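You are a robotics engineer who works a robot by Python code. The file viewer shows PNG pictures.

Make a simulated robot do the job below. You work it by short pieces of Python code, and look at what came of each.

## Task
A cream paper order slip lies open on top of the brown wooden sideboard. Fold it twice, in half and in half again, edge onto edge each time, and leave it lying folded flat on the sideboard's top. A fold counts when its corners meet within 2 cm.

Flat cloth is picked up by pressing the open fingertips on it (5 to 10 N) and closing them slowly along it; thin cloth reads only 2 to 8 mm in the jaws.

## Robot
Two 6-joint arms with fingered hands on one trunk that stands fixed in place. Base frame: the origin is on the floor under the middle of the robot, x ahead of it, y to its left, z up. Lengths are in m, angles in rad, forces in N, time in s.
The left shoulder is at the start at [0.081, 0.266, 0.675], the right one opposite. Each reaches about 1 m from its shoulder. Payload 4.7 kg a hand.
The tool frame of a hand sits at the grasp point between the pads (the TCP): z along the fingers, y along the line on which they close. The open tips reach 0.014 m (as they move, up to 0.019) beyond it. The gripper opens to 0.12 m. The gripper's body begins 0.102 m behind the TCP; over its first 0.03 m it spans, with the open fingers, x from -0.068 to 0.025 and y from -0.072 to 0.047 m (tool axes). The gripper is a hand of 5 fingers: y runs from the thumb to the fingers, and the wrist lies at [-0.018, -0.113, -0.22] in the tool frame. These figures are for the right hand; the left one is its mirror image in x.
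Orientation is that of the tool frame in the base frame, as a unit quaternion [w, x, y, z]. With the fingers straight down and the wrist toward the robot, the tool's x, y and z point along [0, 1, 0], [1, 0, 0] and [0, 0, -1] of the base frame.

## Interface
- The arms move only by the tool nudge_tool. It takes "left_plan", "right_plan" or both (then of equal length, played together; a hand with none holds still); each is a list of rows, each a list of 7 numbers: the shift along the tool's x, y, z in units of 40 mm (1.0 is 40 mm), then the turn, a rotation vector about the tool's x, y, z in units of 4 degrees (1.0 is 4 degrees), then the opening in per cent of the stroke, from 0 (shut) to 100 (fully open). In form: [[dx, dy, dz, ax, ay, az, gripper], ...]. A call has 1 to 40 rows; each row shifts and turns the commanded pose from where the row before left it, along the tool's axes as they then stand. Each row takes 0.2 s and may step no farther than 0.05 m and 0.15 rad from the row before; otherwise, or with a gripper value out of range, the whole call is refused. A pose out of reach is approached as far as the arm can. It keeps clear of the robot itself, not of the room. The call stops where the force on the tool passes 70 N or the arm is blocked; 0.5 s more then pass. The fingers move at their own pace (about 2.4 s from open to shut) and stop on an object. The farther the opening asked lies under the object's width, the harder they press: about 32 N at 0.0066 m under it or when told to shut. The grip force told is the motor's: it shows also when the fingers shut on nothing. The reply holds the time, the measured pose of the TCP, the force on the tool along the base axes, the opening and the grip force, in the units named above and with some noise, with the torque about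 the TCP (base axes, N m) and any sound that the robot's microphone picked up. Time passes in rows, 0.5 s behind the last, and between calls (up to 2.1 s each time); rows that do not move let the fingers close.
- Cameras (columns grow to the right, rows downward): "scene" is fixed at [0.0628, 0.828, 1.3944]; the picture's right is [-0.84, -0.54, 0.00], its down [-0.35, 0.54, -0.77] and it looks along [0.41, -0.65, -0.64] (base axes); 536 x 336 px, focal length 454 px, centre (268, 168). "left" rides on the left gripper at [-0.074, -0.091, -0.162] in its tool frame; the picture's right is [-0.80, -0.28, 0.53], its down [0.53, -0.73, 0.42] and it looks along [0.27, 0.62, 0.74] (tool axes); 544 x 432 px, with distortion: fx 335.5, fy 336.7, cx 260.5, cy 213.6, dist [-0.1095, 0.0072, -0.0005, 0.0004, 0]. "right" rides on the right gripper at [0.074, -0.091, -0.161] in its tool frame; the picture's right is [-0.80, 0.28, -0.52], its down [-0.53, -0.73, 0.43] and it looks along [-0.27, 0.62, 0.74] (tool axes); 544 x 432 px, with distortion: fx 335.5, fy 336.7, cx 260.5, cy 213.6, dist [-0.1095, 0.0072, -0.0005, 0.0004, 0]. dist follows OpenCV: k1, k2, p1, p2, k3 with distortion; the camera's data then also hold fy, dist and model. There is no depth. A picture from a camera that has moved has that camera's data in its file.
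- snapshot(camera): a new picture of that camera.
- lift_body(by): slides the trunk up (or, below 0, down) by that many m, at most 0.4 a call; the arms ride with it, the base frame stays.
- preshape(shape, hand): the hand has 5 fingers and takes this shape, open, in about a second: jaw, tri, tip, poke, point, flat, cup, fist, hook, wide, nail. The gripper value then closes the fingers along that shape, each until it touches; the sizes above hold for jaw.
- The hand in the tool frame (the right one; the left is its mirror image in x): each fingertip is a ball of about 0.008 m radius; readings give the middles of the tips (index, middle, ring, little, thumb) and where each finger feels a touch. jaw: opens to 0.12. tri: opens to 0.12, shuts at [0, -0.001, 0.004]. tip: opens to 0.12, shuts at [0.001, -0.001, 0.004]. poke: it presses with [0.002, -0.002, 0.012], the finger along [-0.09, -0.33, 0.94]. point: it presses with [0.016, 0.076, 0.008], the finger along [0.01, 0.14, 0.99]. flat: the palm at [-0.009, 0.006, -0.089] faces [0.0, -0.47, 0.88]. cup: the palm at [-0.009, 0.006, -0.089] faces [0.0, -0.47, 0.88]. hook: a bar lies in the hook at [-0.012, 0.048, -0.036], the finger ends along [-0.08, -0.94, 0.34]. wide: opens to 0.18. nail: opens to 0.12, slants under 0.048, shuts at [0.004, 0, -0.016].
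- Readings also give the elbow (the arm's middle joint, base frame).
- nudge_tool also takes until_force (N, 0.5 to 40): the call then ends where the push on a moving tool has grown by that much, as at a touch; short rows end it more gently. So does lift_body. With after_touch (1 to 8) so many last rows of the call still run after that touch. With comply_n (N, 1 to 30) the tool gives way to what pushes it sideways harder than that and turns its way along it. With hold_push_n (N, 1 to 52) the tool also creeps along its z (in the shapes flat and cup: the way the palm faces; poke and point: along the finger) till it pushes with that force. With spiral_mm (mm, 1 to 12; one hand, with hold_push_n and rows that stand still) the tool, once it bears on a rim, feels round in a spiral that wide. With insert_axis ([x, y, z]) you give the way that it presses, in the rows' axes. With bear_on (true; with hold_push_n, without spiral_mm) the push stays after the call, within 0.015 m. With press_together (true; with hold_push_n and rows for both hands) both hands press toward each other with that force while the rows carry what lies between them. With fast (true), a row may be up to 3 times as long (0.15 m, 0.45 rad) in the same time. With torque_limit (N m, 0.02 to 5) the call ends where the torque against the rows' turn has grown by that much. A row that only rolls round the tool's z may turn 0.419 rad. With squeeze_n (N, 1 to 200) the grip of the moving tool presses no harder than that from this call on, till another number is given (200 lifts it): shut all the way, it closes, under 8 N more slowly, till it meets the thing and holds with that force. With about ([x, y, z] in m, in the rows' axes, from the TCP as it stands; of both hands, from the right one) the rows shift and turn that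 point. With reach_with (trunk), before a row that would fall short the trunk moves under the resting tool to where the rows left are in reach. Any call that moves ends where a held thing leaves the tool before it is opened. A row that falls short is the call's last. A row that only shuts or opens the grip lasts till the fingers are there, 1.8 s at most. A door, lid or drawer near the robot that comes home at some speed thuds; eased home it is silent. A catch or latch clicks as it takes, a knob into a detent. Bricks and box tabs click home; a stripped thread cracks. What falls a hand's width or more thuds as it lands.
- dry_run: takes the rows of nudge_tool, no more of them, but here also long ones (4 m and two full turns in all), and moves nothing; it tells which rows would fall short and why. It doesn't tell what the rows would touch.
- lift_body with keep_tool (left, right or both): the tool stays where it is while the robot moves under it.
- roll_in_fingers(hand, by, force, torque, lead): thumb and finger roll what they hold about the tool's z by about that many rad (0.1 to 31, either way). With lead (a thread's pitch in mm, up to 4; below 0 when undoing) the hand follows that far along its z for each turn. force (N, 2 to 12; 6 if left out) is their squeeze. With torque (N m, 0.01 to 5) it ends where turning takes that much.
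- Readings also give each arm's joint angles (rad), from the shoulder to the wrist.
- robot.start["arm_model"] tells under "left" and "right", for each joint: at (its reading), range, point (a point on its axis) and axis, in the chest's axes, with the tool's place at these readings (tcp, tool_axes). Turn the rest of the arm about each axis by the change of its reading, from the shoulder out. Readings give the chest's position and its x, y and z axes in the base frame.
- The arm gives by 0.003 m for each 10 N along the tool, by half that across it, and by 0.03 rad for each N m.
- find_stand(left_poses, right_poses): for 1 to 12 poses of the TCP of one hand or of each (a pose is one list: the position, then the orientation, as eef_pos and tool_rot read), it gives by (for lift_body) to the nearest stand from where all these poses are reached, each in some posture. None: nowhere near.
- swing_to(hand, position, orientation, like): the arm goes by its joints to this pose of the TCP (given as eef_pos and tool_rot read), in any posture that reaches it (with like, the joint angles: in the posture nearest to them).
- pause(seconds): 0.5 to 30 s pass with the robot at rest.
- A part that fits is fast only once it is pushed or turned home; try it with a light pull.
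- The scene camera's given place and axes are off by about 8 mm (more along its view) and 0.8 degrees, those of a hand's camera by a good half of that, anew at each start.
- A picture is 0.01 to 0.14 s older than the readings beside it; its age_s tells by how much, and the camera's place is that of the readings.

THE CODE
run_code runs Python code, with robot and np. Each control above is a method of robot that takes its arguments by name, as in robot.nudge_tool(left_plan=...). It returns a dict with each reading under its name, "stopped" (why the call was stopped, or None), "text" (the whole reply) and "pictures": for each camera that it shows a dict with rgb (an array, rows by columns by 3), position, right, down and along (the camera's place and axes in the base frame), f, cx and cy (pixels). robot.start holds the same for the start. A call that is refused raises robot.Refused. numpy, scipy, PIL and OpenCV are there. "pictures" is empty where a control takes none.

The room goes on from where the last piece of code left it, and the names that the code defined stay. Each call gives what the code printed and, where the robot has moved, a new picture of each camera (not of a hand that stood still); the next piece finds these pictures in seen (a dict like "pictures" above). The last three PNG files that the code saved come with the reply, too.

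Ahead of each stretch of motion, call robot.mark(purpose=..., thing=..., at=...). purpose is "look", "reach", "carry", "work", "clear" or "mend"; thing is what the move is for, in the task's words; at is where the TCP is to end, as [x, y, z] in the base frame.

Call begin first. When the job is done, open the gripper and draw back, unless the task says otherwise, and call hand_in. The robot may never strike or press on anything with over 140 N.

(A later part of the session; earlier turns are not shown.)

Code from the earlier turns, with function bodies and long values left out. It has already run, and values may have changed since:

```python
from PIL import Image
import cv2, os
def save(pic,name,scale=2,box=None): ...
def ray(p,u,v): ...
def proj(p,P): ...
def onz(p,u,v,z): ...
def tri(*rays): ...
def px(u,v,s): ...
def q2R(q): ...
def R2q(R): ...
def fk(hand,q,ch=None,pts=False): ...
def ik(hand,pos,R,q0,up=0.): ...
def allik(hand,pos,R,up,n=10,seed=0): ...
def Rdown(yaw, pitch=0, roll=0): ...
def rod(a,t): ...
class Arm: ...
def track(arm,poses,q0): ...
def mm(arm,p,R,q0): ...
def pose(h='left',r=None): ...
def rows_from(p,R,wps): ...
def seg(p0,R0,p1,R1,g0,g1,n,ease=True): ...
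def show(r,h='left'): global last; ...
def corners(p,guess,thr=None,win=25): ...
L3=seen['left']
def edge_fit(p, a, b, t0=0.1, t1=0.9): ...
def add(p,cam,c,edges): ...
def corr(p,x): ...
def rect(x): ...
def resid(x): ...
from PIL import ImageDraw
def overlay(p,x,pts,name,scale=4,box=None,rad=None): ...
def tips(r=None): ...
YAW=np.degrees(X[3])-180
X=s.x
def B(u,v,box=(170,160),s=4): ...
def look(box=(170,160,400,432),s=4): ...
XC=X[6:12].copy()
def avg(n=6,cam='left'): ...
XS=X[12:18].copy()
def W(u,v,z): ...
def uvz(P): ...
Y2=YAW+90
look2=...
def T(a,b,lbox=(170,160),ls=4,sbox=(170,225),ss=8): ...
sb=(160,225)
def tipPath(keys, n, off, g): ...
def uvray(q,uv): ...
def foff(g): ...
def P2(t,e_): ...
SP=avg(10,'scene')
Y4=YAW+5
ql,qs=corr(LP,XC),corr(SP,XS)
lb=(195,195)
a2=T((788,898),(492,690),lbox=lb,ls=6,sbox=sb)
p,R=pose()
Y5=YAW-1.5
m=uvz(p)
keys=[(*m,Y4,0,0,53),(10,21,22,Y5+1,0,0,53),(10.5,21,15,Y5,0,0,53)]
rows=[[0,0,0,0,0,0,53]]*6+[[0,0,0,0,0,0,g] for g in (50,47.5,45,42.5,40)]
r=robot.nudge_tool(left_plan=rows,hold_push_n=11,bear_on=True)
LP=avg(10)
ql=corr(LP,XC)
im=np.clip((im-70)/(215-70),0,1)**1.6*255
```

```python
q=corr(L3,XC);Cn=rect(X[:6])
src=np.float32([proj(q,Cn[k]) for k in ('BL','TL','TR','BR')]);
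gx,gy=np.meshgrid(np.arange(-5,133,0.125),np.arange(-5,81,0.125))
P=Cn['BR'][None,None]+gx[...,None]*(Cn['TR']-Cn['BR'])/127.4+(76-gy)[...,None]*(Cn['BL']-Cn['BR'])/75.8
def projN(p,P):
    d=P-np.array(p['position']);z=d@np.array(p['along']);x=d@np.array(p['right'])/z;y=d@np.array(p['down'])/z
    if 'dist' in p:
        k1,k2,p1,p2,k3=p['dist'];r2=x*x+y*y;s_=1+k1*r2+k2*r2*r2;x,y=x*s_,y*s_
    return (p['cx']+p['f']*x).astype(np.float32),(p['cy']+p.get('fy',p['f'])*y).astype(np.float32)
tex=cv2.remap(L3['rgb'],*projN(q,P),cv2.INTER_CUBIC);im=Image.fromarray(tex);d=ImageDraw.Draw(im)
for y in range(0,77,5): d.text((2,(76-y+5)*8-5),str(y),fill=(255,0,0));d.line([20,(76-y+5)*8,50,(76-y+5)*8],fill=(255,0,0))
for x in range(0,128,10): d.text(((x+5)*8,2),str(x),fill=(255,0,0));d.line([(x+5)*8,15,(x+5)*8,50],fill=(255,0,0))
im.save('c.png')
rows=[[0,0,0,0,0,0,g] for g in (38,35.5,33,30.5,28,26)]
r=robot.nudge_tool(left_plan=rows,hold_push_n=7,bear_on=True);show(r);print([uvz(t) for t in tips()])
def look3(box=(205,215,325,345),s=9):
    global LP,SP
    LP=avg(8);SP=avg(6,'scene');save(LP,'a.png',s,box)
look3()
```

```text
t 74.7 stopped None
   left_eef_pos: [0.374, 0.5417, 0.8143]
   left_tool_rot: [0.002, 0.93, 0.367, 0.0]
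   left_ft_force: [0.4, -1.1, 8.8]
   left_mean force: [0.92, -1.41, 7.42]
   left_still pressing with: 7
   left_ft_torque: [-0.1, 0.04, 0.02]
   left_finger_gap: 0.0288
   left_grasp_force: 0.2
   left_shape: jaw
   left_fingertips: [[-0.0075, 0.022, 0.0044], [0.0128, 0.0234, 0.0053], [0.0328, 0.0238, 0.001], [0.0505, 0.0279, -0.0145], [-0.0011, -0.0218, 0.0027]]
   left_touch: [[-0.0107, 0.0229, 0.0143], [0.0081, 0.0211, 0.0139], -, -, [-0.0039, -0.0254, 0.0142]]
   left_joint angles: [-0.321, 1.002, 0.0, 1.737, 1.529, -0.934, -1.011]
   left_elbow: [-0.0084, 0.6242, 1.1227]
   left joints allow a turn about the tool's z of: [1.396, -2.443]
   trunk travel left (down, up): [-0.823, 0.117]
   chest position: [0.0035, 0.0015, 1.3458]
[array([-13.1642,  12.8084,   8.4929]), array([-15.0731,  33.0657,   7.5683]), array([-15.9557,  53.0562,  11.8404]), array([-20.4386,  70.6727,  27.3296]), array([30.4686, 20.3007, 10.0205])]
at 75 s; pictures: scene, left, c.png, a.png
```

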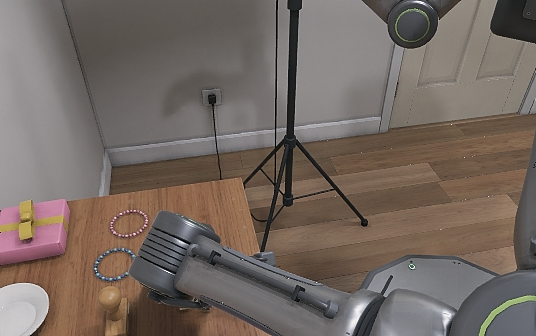

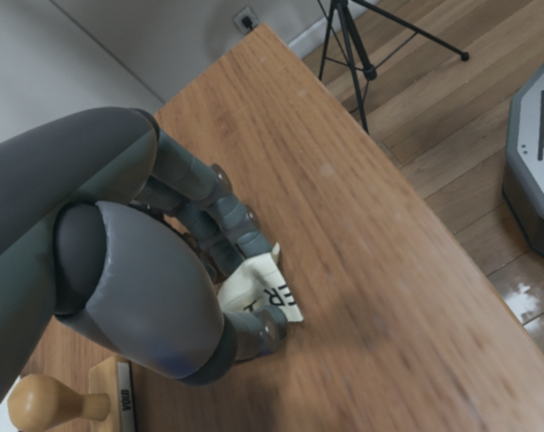

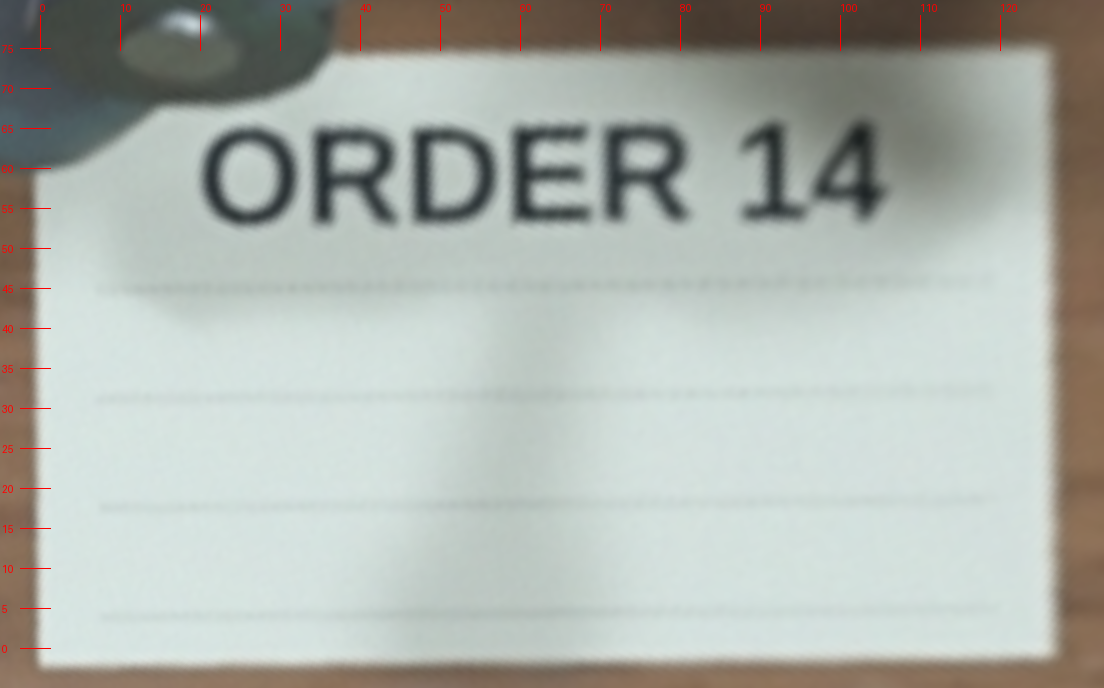

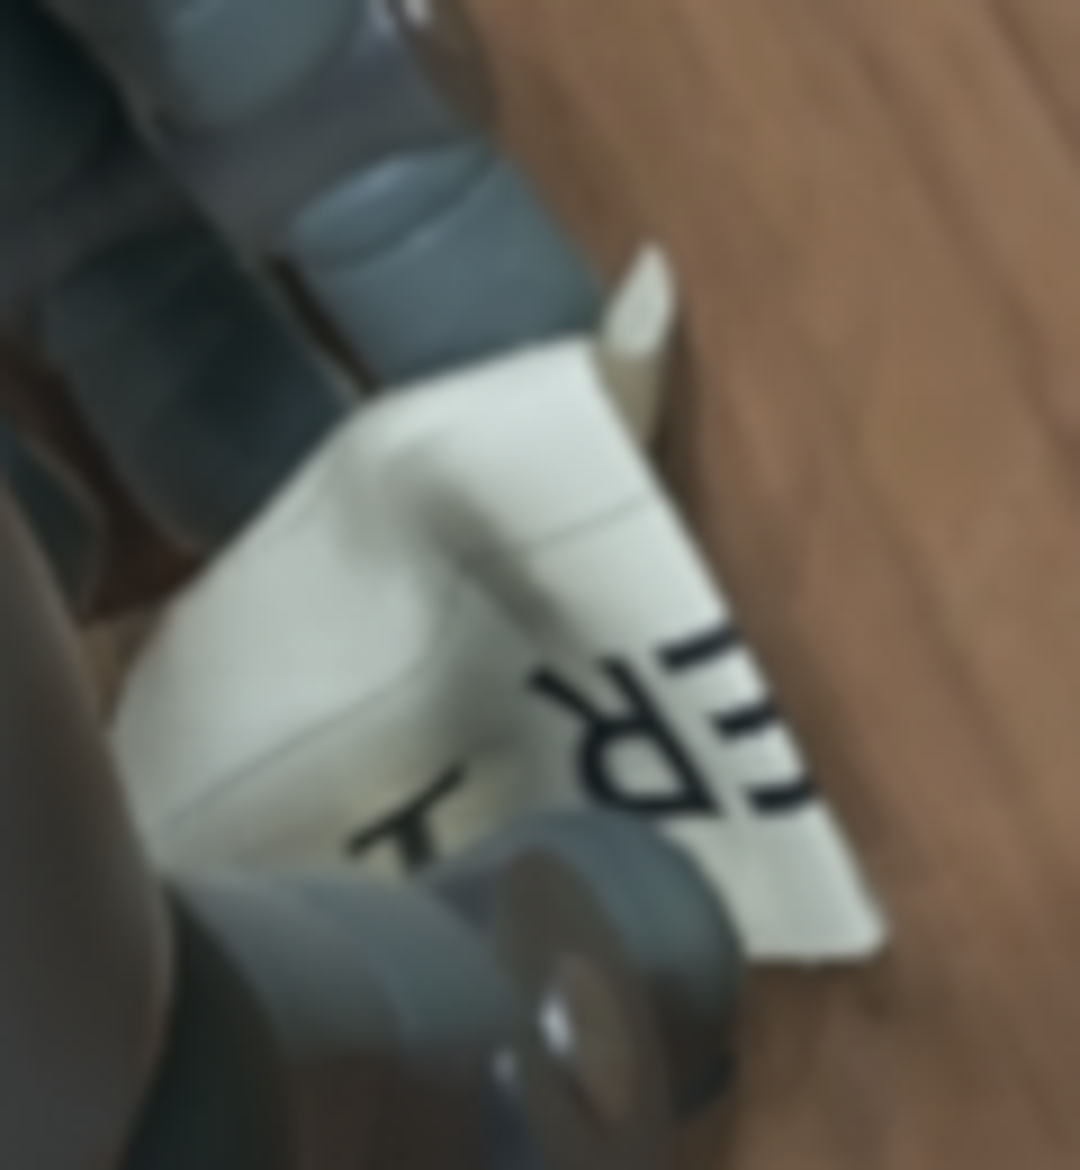

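```python
p,R=pose()
rows=[[0,0,-0.03,0,0,0,23],[0,0,-0.03,0,0,0,20],[0,0,-0.03,0,0,0,17],[0,0,-0.03,0,0,0,14],[0,0,0,0,0,0,11],[0,0,0,0,0,0,8],[0,0,0,0,0,0,4],[0,0,0,0,0,0,0],[0,0,0,0,0,0,0]]
r=robot.nudge_tool(left_plan=rows,squeeze_n=8);show(r);print([uvz(t) for t in tips()])
look3()
```

```text
t 77.3 stopped None
   left_eef_pos: [0.3725, 0.544, 0.8153]
   left_tool_rot: [-0.001, 0.93, 0.367, 0.0]
   left_ft_force: [-0.3, 0.5, 0.8]
   left_mean force: [0.02, 0.11, 0.47]
   left_ft_torque: [-0.01, 0.01, 0.0]
   left_finger_gap: 0.0176
   left_grasp_force: 8.5
   left_shape: jaw
   left_fingertips: [[-0.0065, 0.0149, 0.0045], [0.0127, 0.0151, 0.0043], [0.0334, 0.0131, 0.0011], [0.0499, 0.0147, -0.0139], [-0.001, -0.0107, 0.001]]
   left_joint angles: [-0.328, 1.009, 0.0, 1.747, 1.527, -0.929, -1.002]
   left_elbow: [-0.0111, 0.629, 1.1287]
   left joints allow a turn about the tool's z of: [1.396, -2.443]
   trunk travel left (down, up): [-0.823, 0.117]
   chest position: [0.0033, 0.0035, 1.3461]
[array([-3.3751, 14.5375,  9.2675]), array([-4.054 , 33.7264,  9.4812]), array([-2.5765, 54.4673, 12.7002]), array([-4.6149, 70.9106, 27.7093]), array([22.0733, 20.6712, 12.8192])]
at 77 s; pictures: scene, left, a.png
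```

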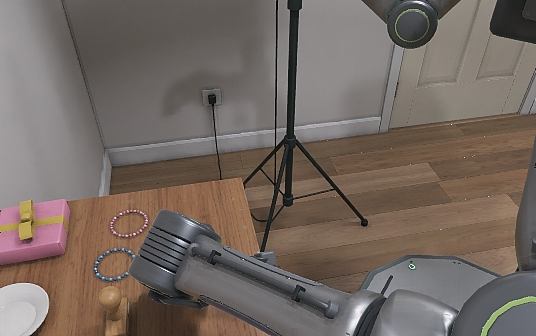

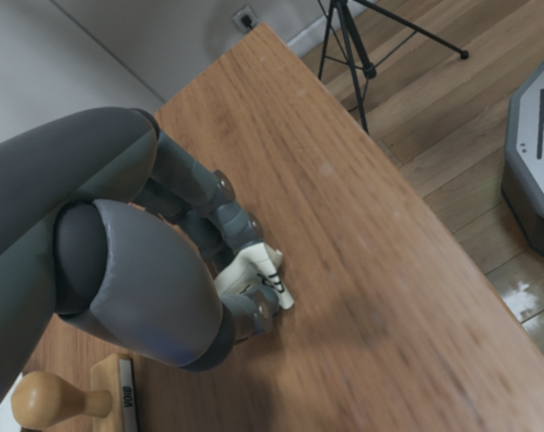

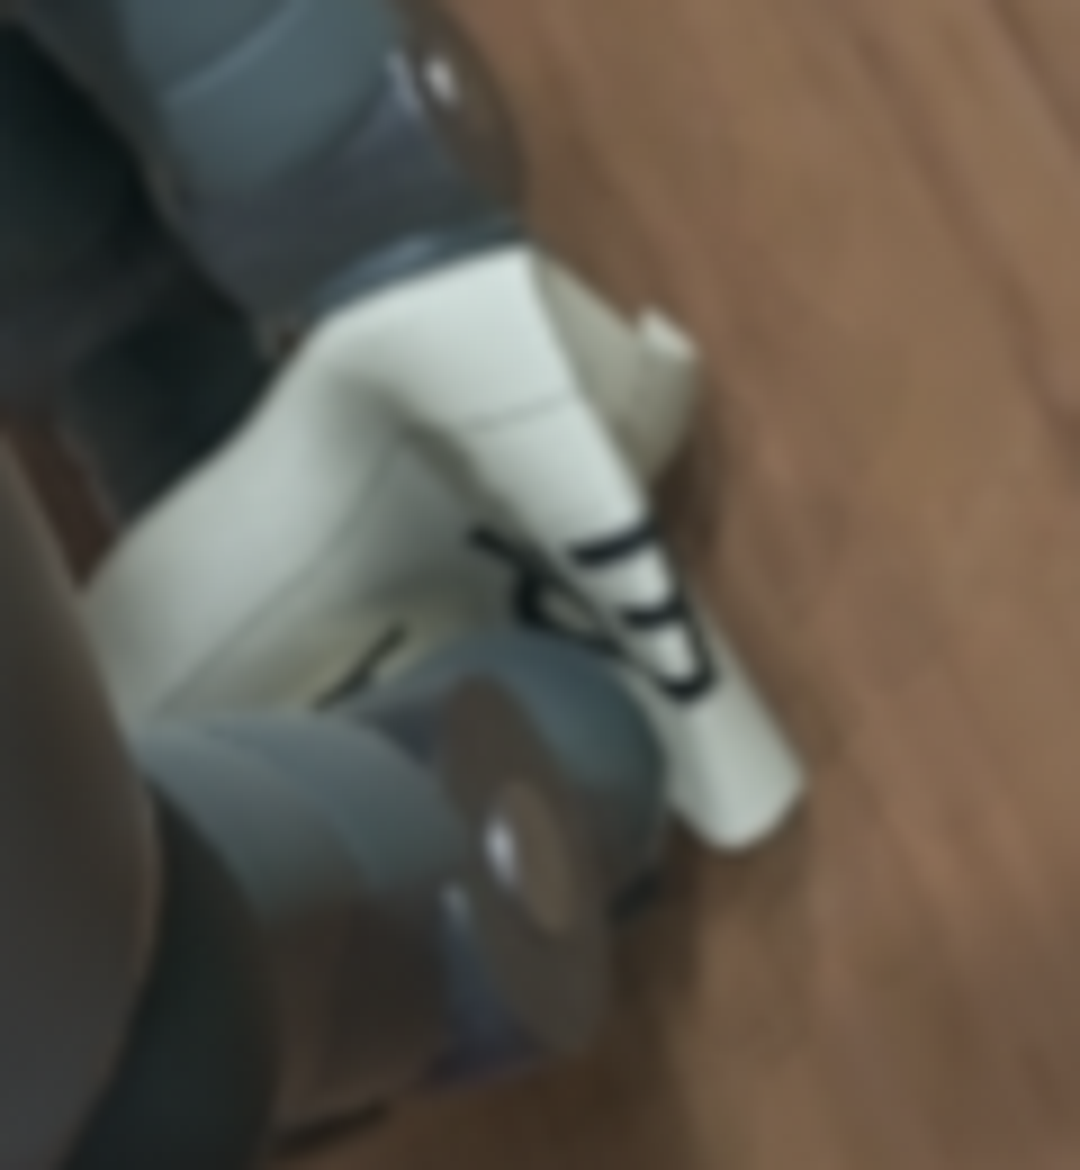

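```python
p,R=pose();m=uvz(p)
keys=[(*m,Y5,0,0,14),(m[0],m[1],m[2]+0.5,Y5,0,0,26),(m[0],m[1]-1,m[2]+4,Y5,0,0,38),(m[0],m[1]-5,m[2]+10,Y5,0,0,42),(m[0],m[1]-9,m[2]+13,Y5,0,0,42)]
robot.mark(purpose='work',thing='order slip, second fold',at=W(m[0],m[1]-9,m[2]+13).tolist())
r=robot.nudge_tool(left_plan=rows_from(p,R,tipPath(keys,9,np.zeros(3),None)));show(r);print([uvz(t) for t in tips()])
look3((195,205,335,375),7)
```

```text
t 80.3 stopped None
   left_eef_pos: [0.3669, 0.5382, 0.8275]
   left_tool_rot: [-0.001, 0.93, 0.368, 0.0]
   left_ft_force: [-0.1, 0.2, 0.9]
   left_ft_torque: [0.02, -0.02, 0.04]
   left_finger_gap: 0.0488
   left_grasp_force: 0.1
   left_shape: jaw
   left_fingertips: [[-0.0066, 0.0332, 0.0055], [0.0131, 0.0329, 0.0047], [0.0327, 0.0345, -0.0008], [0.0511, 0.0355, -0.014], [0.0013, -0.0336, 0.0027]]
   left_joint angles: [-0.354, 1.04, 0.0, 1.799, 1.527, -0.906, -0.96]
   left_elbow: [-0.018, 0.6285, 1.1411]
   left joints allow a turn about the tool's z of: [1.396, -2.443]
   trunk travel left (down, up): [-0.823, 0.117]
   chest position: [0.0033, 0.0036, 1.3461]
[array([-21.8907,   5.9842,  20.4334]), array([-22.0467,  25.6852,  21.2485]), array([-24.1085,  45.2388,  26.7599]), array([-25.557 ,  63.6006,  39.9716]), array([44.704 , 15.4207, 23.3634])]
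at 80 s; pictures: scene, left, a.png
```

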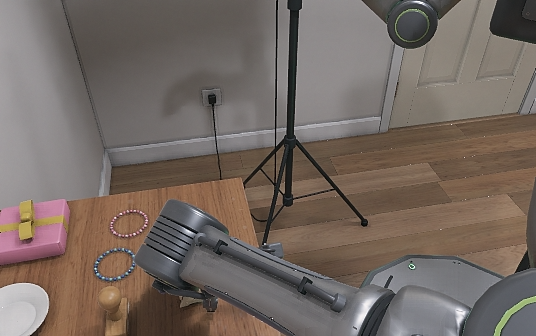

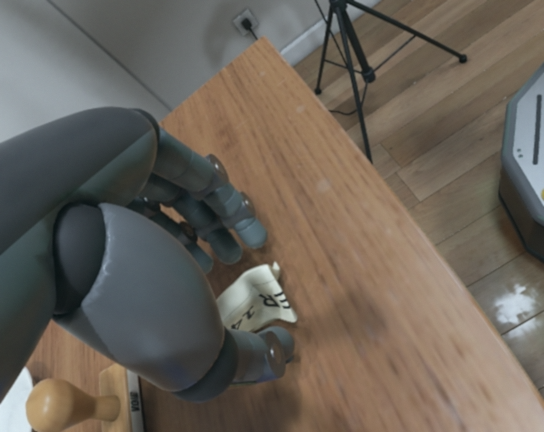

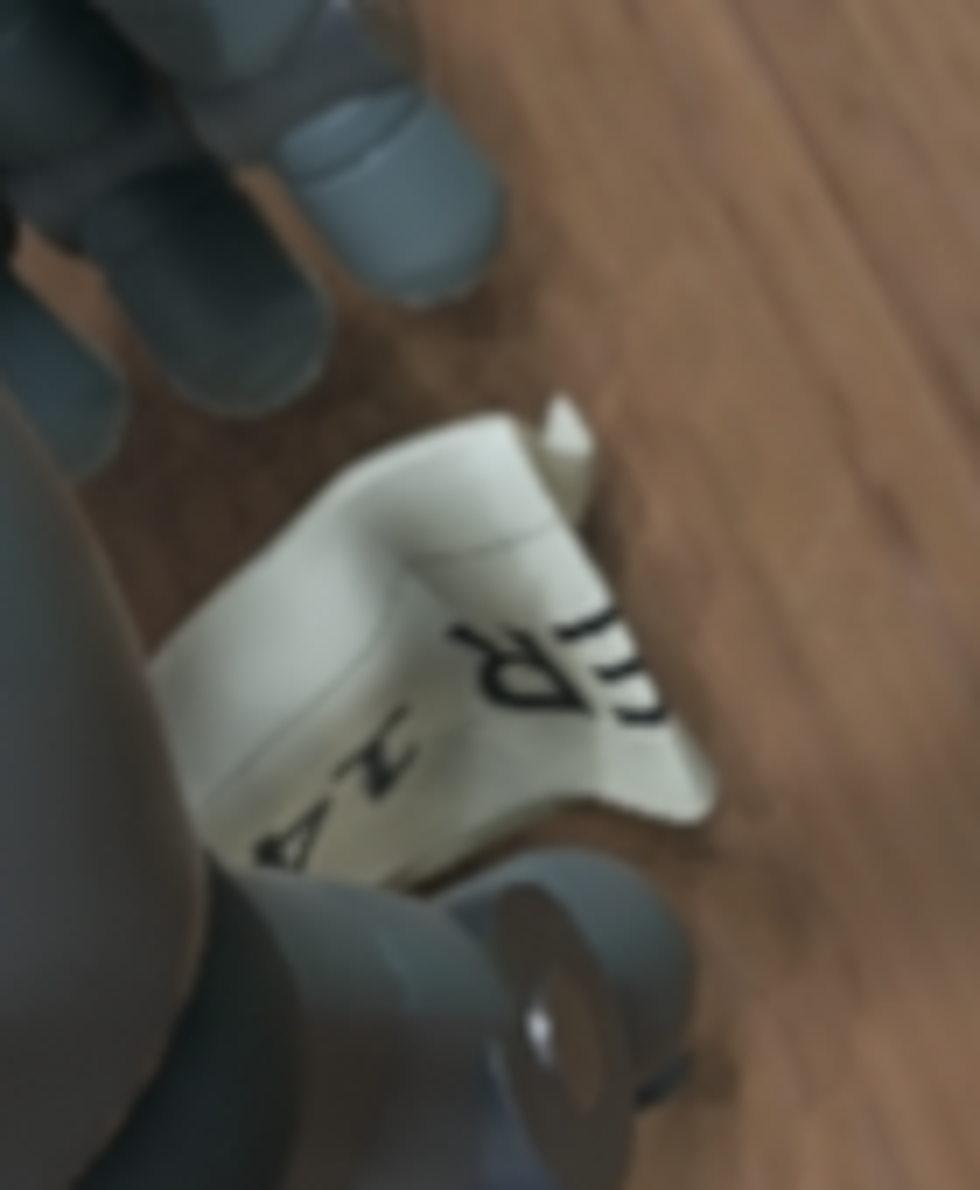

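```python
ql,qs=corr(LP,XC),corr(SP,XS);lb=(195,205)
for nme,pt,zs in (('-u corner',(560,395),(2,6,10)),('-u kink',(590,450),(2,6,10)),('+u corner',(715,795),(2,6)),('dent',(590,797),(2,6)),('edge far',(420,890),(2,6)),
   ('apex',(510,415),(24,28,32)),('l4',(565,522),(20,24,28)),('E0',(613,612),(14,18,22)),('E1',(660,712),(6,10,14)),('ridge1',(345,470),(24,28,32)),('ridge2',(150,670),(24,28,32,36)),('l4far',(205,800),(22,26,30))):
    print(nme,[uvz(onz(ql,*B(*pt,lb,7),0.8015+z/1000)).round(1) for z in zs])
save(SP,'b.png',16,(165,275,235,325))
```

```text
-u corner [array([-10.8,   4.5,   2. ]), array([-8.3,  3.1,  6. ]), array([-5.9,  1.7, 10. ])]
-u kink [array([-4.2,  3.8,  2. ]), array([-1.9,  2.4,  6. ]), array([ 0.4,  1. , 10. ])]
+u corner [array([29.6,  5. ,  2. ]), array([31.2,  3.6,  6. ])]
dent [array([24.4, 15.5,  2. ]), array([26. , 13.9,  6. ])]
edge far [array([24.1, 33.6,  2. ]), array([25.8, 31.5,  6. ])]
apex [array([ 1.9,  1.3, 24. ]), array([ 4.4, -0.3, 28. ]), array([ 6.9, -1.8, 32. ])]
l4 [array([10.6,  1.7, 20. ]), array([12.9,  0.2, 24. ]), array([15.1, -1.3, 28. ])]
E0 [array([16.7,  3. , 14. ]), array([18.6,  1.5, 18. ]), array([20.6, -0. , 22. ])]
E1 [array([22.6,  5.4,  6. ]), array([24.4,  3.9, 10. ]), array([26.2,  2.4, 14. ])]
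ridge1 [array([-2.3, 17. , 24. ]), array([ 0.3, 15. , 28. ]), array([ 2.9, 13. , 32. ])]
ridge2 [array([ 4.2, 40.5, 24. ]), array([ 6.6, 38. , 28. ]), array([ 9. , 35.4, 32. ]), array([11.5, 32.8, 36. ])]
l4far [array([16.4, 39.8, 22. ]), array([18.5, 37.3, 26. ]), array([20.6, 34.7, 30. ])]
at 80 s; pictures: b.png
```

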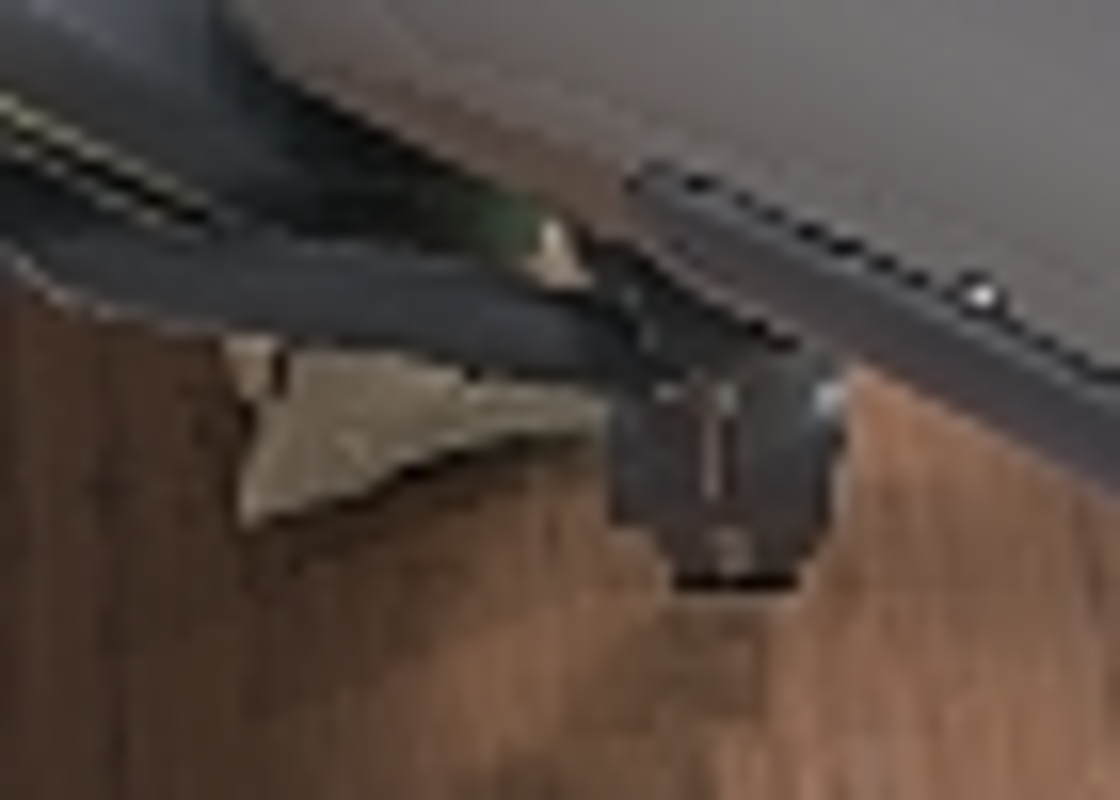

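```python
p,R=pose();m=uvz(p);print(m)
keys=[(*m,Y5,0,0,42),(10,11,23.5,Y5,0,0,31),(9.5,10.5,22.5,Y5,0,0,20),(9.5,10.5,22.5,Y5,0,0,10),(9.5,10.5,22.5,Y5,0,0,0)]
rows=rows_from(p,R,tipPath(keys,12,np.zeros(3),None))+[[0,0,0,0,0,0,0]]*4
robot.mark(purpose='work',thing='order slip, second fold',at=W(9.5,10.5,22.5).tolist())
r=robot.nudge_tool(left_plan=rows,squeeze_n=22);show(r);print([uvz(t) for t in tips()])
look3()
```

```text
[11.138  13.3439 26.    ]
t 85.4 stopped None
   left_eef_pos: [0.3641, 0.5348, 0.8258]
   left_tool_rot: [-0.001, 0.932, 0.364, -0.001]
   left_ft_force: [-0.6, -1.3, 1.6]
   left_mean force: [-0.07, 0.06, 0.49]
   left_ft_torque: [0.0, -0.01, 0.0]
   left_finger_gap: 0.0061
   left_grasp_force: 22.5
   left_shape: jaw
   left_fingertips: [[-0.0073, 0.0122, 0.0049], [0.0136, 0.0108, 0.0025], [0.0331, 0.0076, 0.0004], [0.0497, 0.0101, -0.0142], [-0.0001, -0.0025, 0.0007]]
   left_joint angles: [-0.353, 1.028, 0.0, 1.799, 1.518, -0.916, -0.965]
   left_elbow: [-0.0155, 0.6292, 1.1351]
   left joints allow a turn about the tool's z of: [1.396, -2.443]
   trunk travel left (down, up): [-0.823, 0.117]
   chest position: [0.0033, 0.0034, 1.3461]
[array([-1.2721,  1.2723, 19.3767]), array([-0.5472, 22.2088, 21.7566]), array([ 2.0223, 41.8034, 23.8428]), array([-1.0454, 58.3303, 38.4174]), array([13.1792,  8.943 , 23.6066])]
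at 85 s; pictures: scene, left, a.png
```

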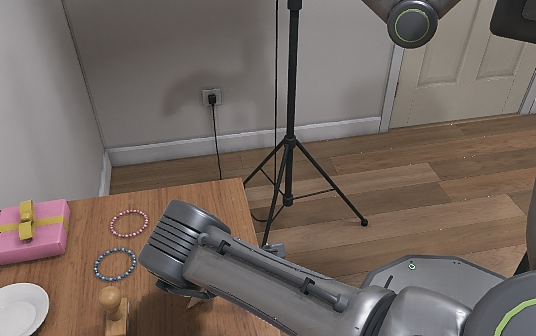

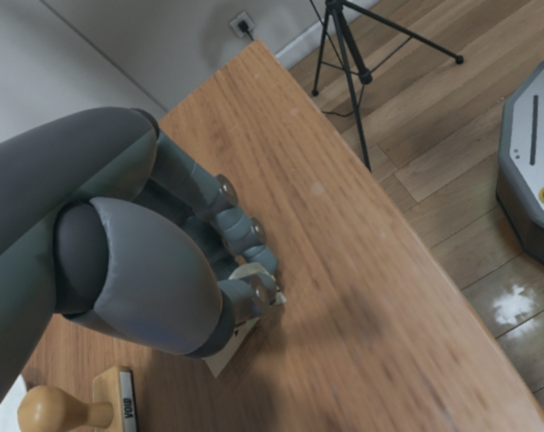

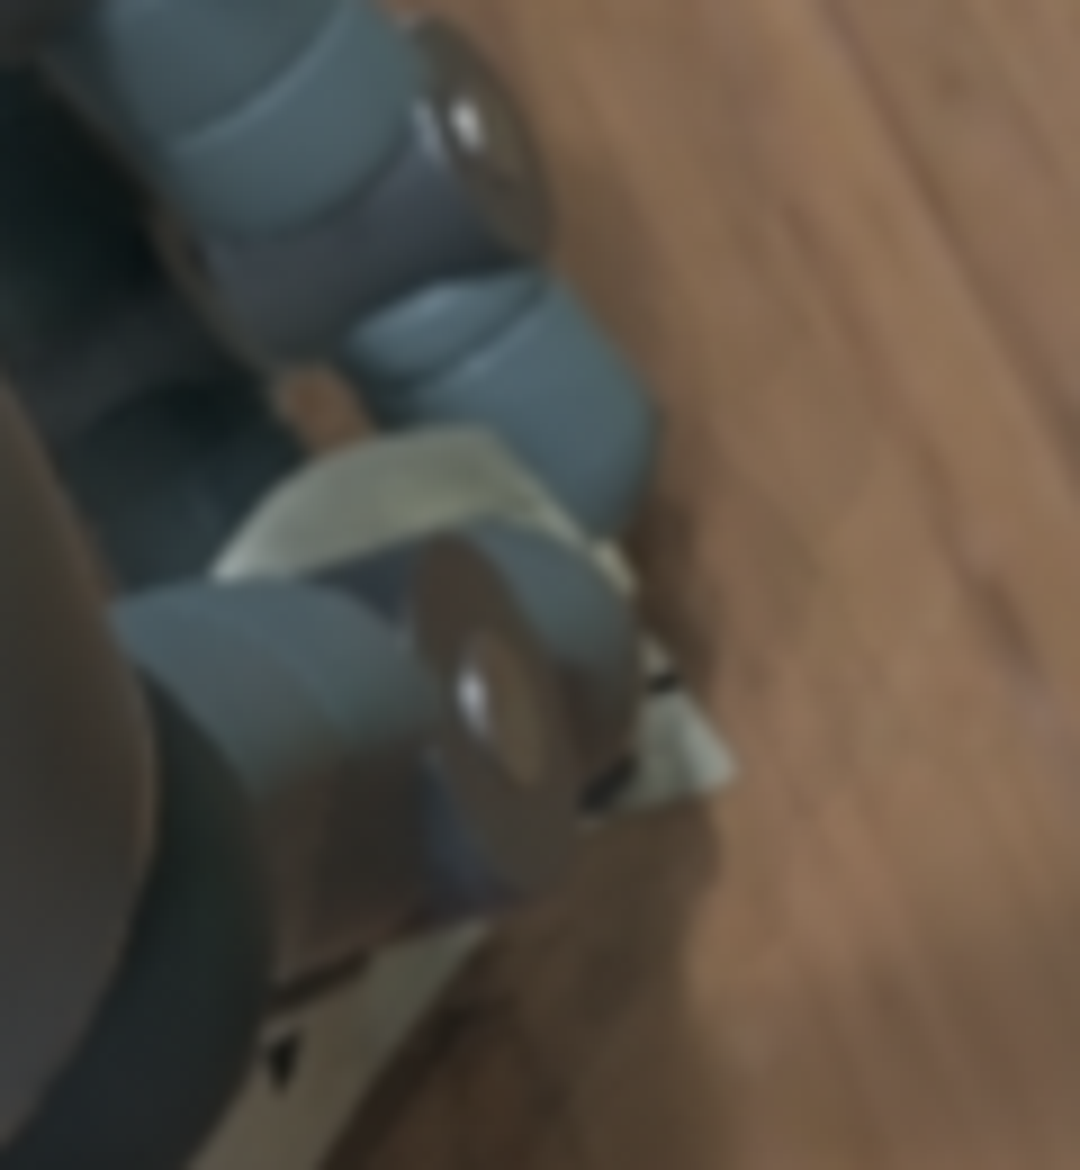

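```python
p,R=pose();m=uvz(p)
wps=[];N=18
keys=[(*m,Y5,0,0),(m[0],m[1],42,Y5+6,-1,0),(0,6,52,Y5+35,-12,0),(-12,0,52,Y5+65,-30,0),(-18,-6,46,Y2-4,-49,0),(-20,-12,36,Y2,-58,0),(-20,-22,22,Y2,-56,0)]
wps=tipPath(keys,27,np.zeros(3),0);rows=rows_from(p,R,wps);A=np.array(rows);print(np.radians(np.linalg.norm(A[:,3:6],axis=1).max()*4))
d=robot.dry_run(left_plan=rows);print(d['text'][:60])
if d['text'].startswith('every'):
    robot.mark(purpose='carry',thing='order slip, lay the second fold down',at=wps[-1][0].tolist())
    r=robot.nudge_tool(left_plan=rows,squeeze_n=14);show(r);print([uvz(t) for t in tips()])
    look2(sbox=sb+(290,336));save(LP,'a.png',7,(195,215,345,365))
```

```text
0.1465974282864828
every row is in reach
left fingertips at the last pose, as n
t 91.3 stopped None
   left_eef_pos: [0.3641, 0.4908, 0.8233]
   left_tool_rot: [0.181, 0.338, 0.815, 0.434]
   left_ft_force: [0.5, 0.1, -0.8]
   left_ft_torque: [0.01, 0.02, 0.0]
   left_finger_gap: 0.0022
   left_grasp_force: 13.6
   left_shape: jaw
   left_fingertips: [[-0.0073, 0.0111, 0.0053], [0.0133, 0.0095, 0.0021], [0.0333, 0.005, 0.0006], [0.0512, 0.0064, -0.0139], [-0.0013, -0.0042, 0.0018]]
   left_joint angles: [-0.543, 0.068, 0.0, 1.834, -1.878, -0.702, 2.047]
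   left_elbow: [-0.124, 0.2835, 0.9636]
   left joints allow a turn about the tool's z of: [0.873, -2.094]
   trunk travel left (down, up): [-0.823, 0.117]
   chest position: [0.0037, 0.0005, 1.3475]
[array([-27.9235, -11.2362,  28.0712]), array([ -7.3481, -14.9287,  28.4933]), array([ 12.6203, -18.8228,  25.5612]), array([ 30.4563, -30.204 ,  34.7789]), array([-22.0214, -22.7142,  17.312 ])]
at 91 s; pictures: scene, left, b.png, a.png
```

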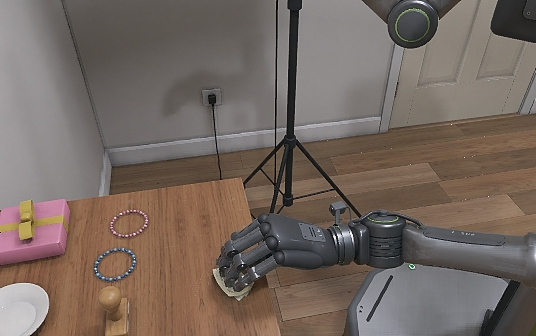

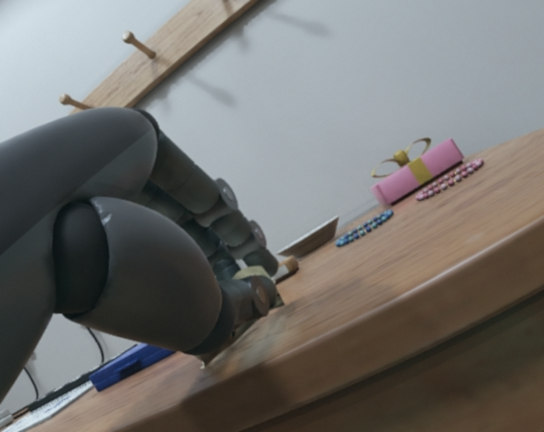

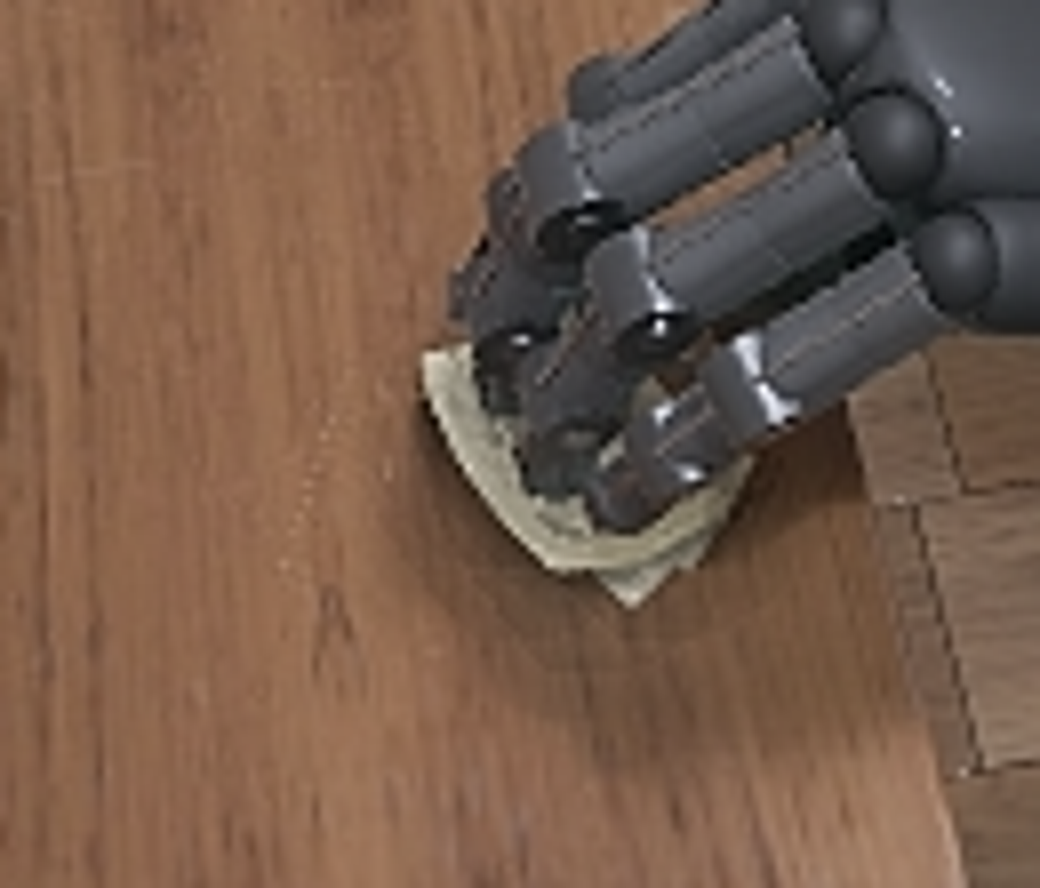

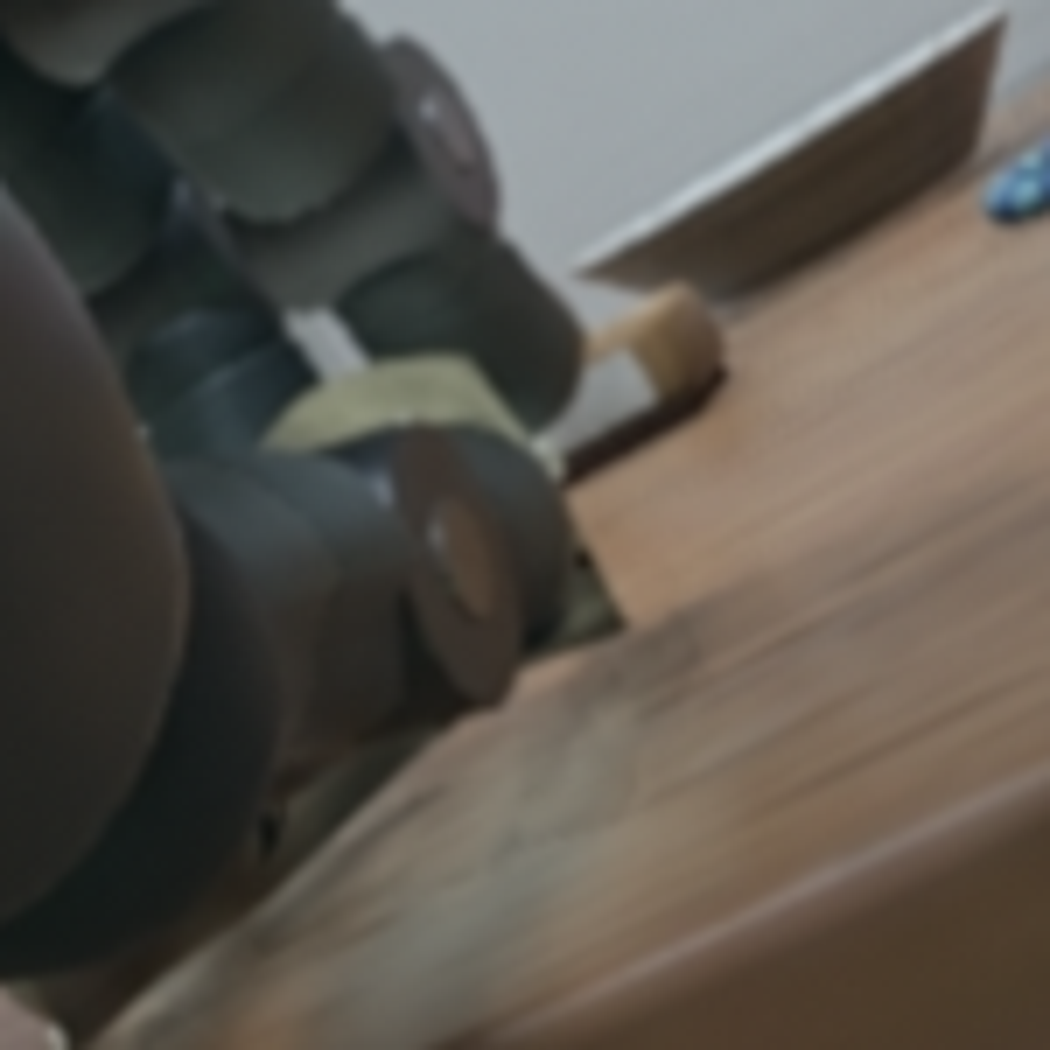

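```python
p,R=pose();m=uvz(p)
keys=[(*m,Y2,-56,0,4),(m[0],m[1],m[2]+1,Y2,-49,0,11),(m[0],m[1]-2,m[2]+3,Y2,-41,0,19),(m[0],m[1]-6,m[2]+4,Y2,-32,0,26)]
robot.mark(purpose='work',thing='order slip, press the second fold',at=W(m[0],m[1]-6,m[2]+4).tolist())
r=robot.nudge_tool(left_plan=rows_from(p,R,tipPath(keys,8,np.zeros(3),None)));show(r);print([uvz(t) for t in tips()])
look2(sbox=sb+(290,336));save(LP,'a.png',7,(195,215,345,365))
```

```text
t 93.4 stopped None
   left_eef_pos: [0.3607, 0.4867, 0.8269]
   left_tool_rot: [0.105, 0.372, 0.887, 0.254]
   left_ft_force: [1.4, 0.8, 2.8]
   left_ft_torque: [-0.05, 0.03, 0.03]
   left_finger_gap: 0.0322
   left_grasp_force: 0.1
   left_shape: jaw
   left_fingertips: [[-0.0075, 0.0245, 0.0054], [0.013, 0.0241, 0.0047], [0.0329, 0.0249, 0.0], [0.0503, 0.0269, -0.014], [-0.0003, -0.0242, 0.0036]]
   left_touch: [-, -, -, -, [-0.0053, -0.0274, 0.0145]]
   left_joint angles: [-0.543, 0.168, 0.0, 2.149, -0.813, -0.815, 1.119]
   left_elbow: [-0.1338, 0.3242, 0.9682]
   left joints allow a turn about the tool's z of: [3.316, -1.571]
   trunk travel left (down, up): [-0.823, 0.117]
   chest position: [0.0037, 0.0008, 1.3475]
[array([-28.7556,  -3.5151,  33.7396]), array([-8.2572, -4.2388, 34.178 ]), array([11.6295, -6.0566, 38.6449]), array([ 28.9905, -11.7675,  51.6349]), array([-21.5195, -45.8187,   9.5567])]
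at 94 s; pictures: scene, left, b.png, a.png
```

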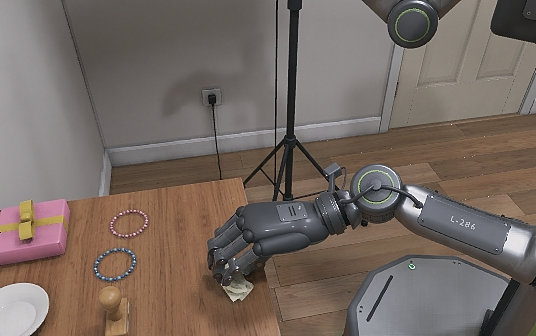

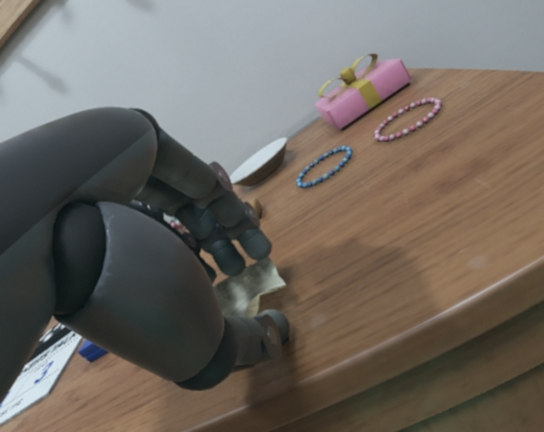

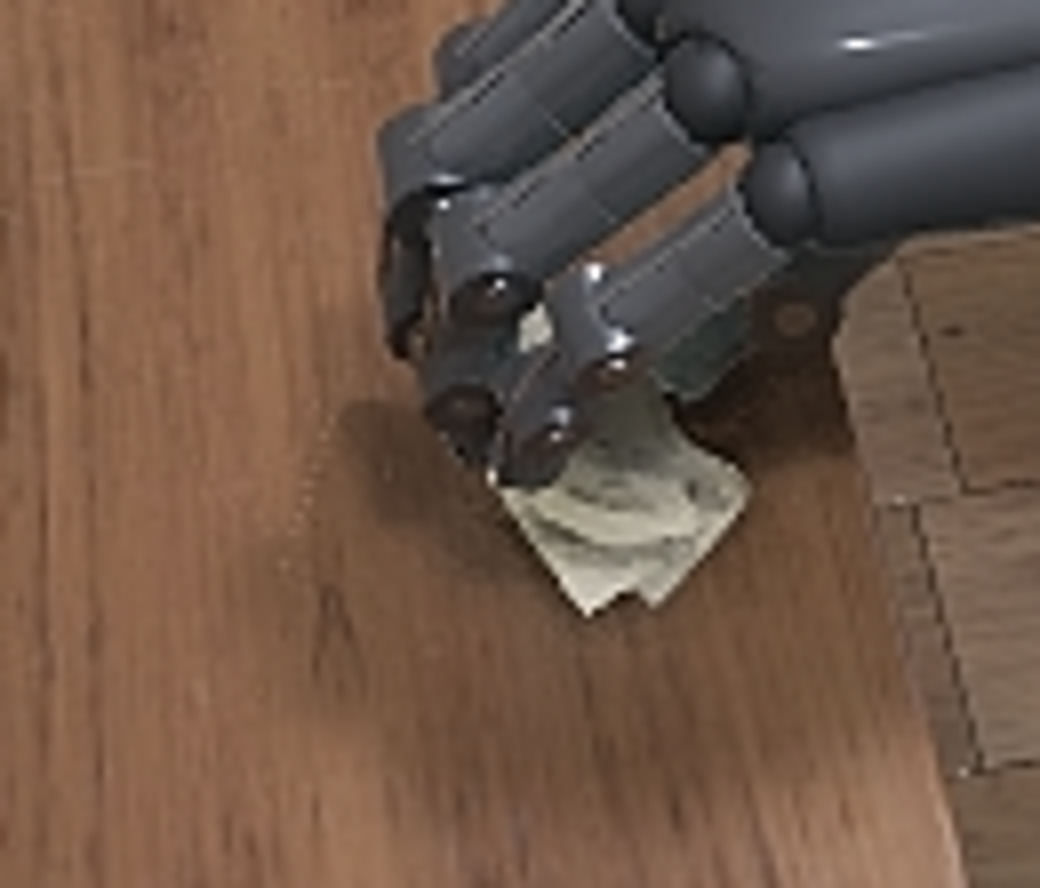

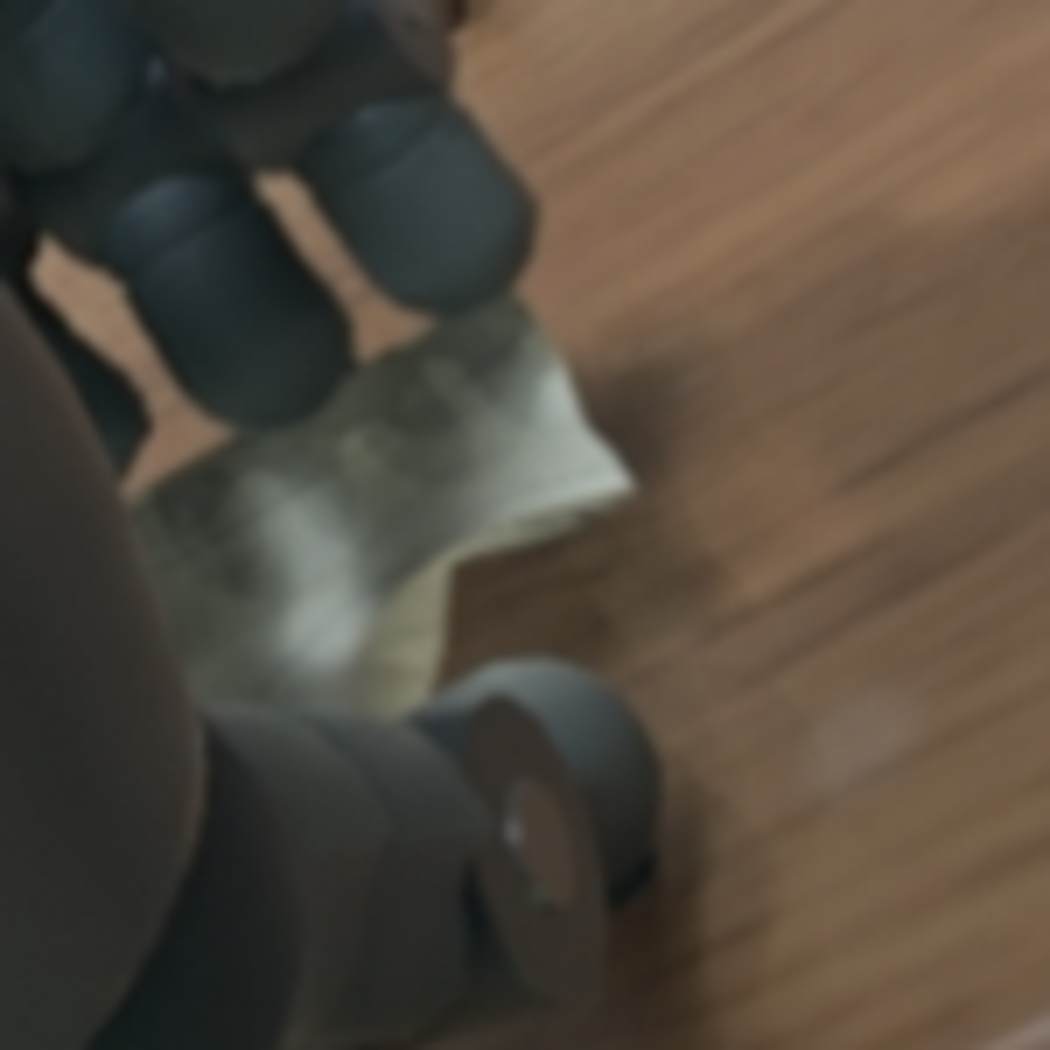

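```python
SP=avg(14,'scene');LP=avg(10);ql,qs=corr(LP,XC),corr(SP,XS);lb=(195,215)
def enh(p,box,s,lo,hi,name):
    im=p['rgb'][box[1]:box[3],box[0]:box[2]].astype(float);im=np.clip((im-lo)/(hi-lo),0,1)*255
    Image.fromarray(im.astype(np.uint8)).resize((int((box[2]-box[0])*s),int((box[3]-box[1])*s)),Image.LANCZOS).save(name)
enh(SP,(212,258,262,308),20,40,210,'b.png');enh(LP,(205,245,300,330),11,20,170,'a.png')
for nme,pt,zs in (('apex -u',(635,488),(4,8,12,16)),('top corner -u',(515,297),(4,8,12,16,20)),('mid apex',(450,565),(4,8,12,16)),('apex low',(435,700),(0,4,8)),('top edge',(130,495),(12,16,20,24))):
    print(nme,[uvz(onz(ql,*B(*pt,lb,7),0.8015+z/1000)).round(1) for z in zs])
for nme,pt,zs in (('A',(590,615),(1,5,9)),('B',(655,607),(1,5,9)),('apex+u',(750,487),(5,10,15,20)),('top',(520,505),(15,20,25,30))):
    print(nme,[uvz(onz(qs,*B(*pt,sb,8),0.8015+z/1000)).round(1) for z in zs])
```

```text
apex -u [array([-27.5,  -4.4,   4. ]), array([-30., -11.,   8.]), array([-32.5, -17.6,  12. ]), array([-35.1, -24.2,  16. ])]
top corner -u [array([-13.1,  43. ,   4. ]), array([-16.1,  34.6,   8. ]), array([-19.2,  26.2,  12. ]), array([-22.2,  17.8,  16. ]), array([-25.3,   9.4,  20. ])]
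mid apex [array([-6.3,  0.2,  4. ]), array([-9.7, -6.6,  8. ]), array([-13. , -13.4,  12. ]), array([-16.3, -20.2,  16. ])]
apex low [array([ -2.3, -12.6,   0. ]), array([ -5.7, -18.6,   4. ]), array([ -9. , -24.7,   8. ])]
top edge [array([34.2, 34.3, 12. ]), array([29. , 25.6, 16. ]), array([23.8, 16.8, 20. ]), array([18.6,  8.1, 24. ])]
A [array([ 30. , -20.9,   1. ]), array([ 32.7, -20.7,   5. ]), array([ 35.4, -20.6,   9. ])]
B [array([ 30.8, -33.3,   1. ]), array([ 33.6, -33. ,   5. ]), array([ 36.3, -32.8,   9. ])]
apex+u [array([ 10.7, -55.4,   5. ]), array([ 14.3, -54.9,  10. ]), array([ 17.8, -54.4,  15. ]), array([ 21.4, -53.9,  20. ])]
top [array([ 12.7, -10.8,  15. ]), array([ 16.3, -10.7,  20. ]), array([ 19.9, -10.5,  25. ]), array([ 23.6, -10.4,  30. ])]
at 94 s; pictures: b.png, a.png
```

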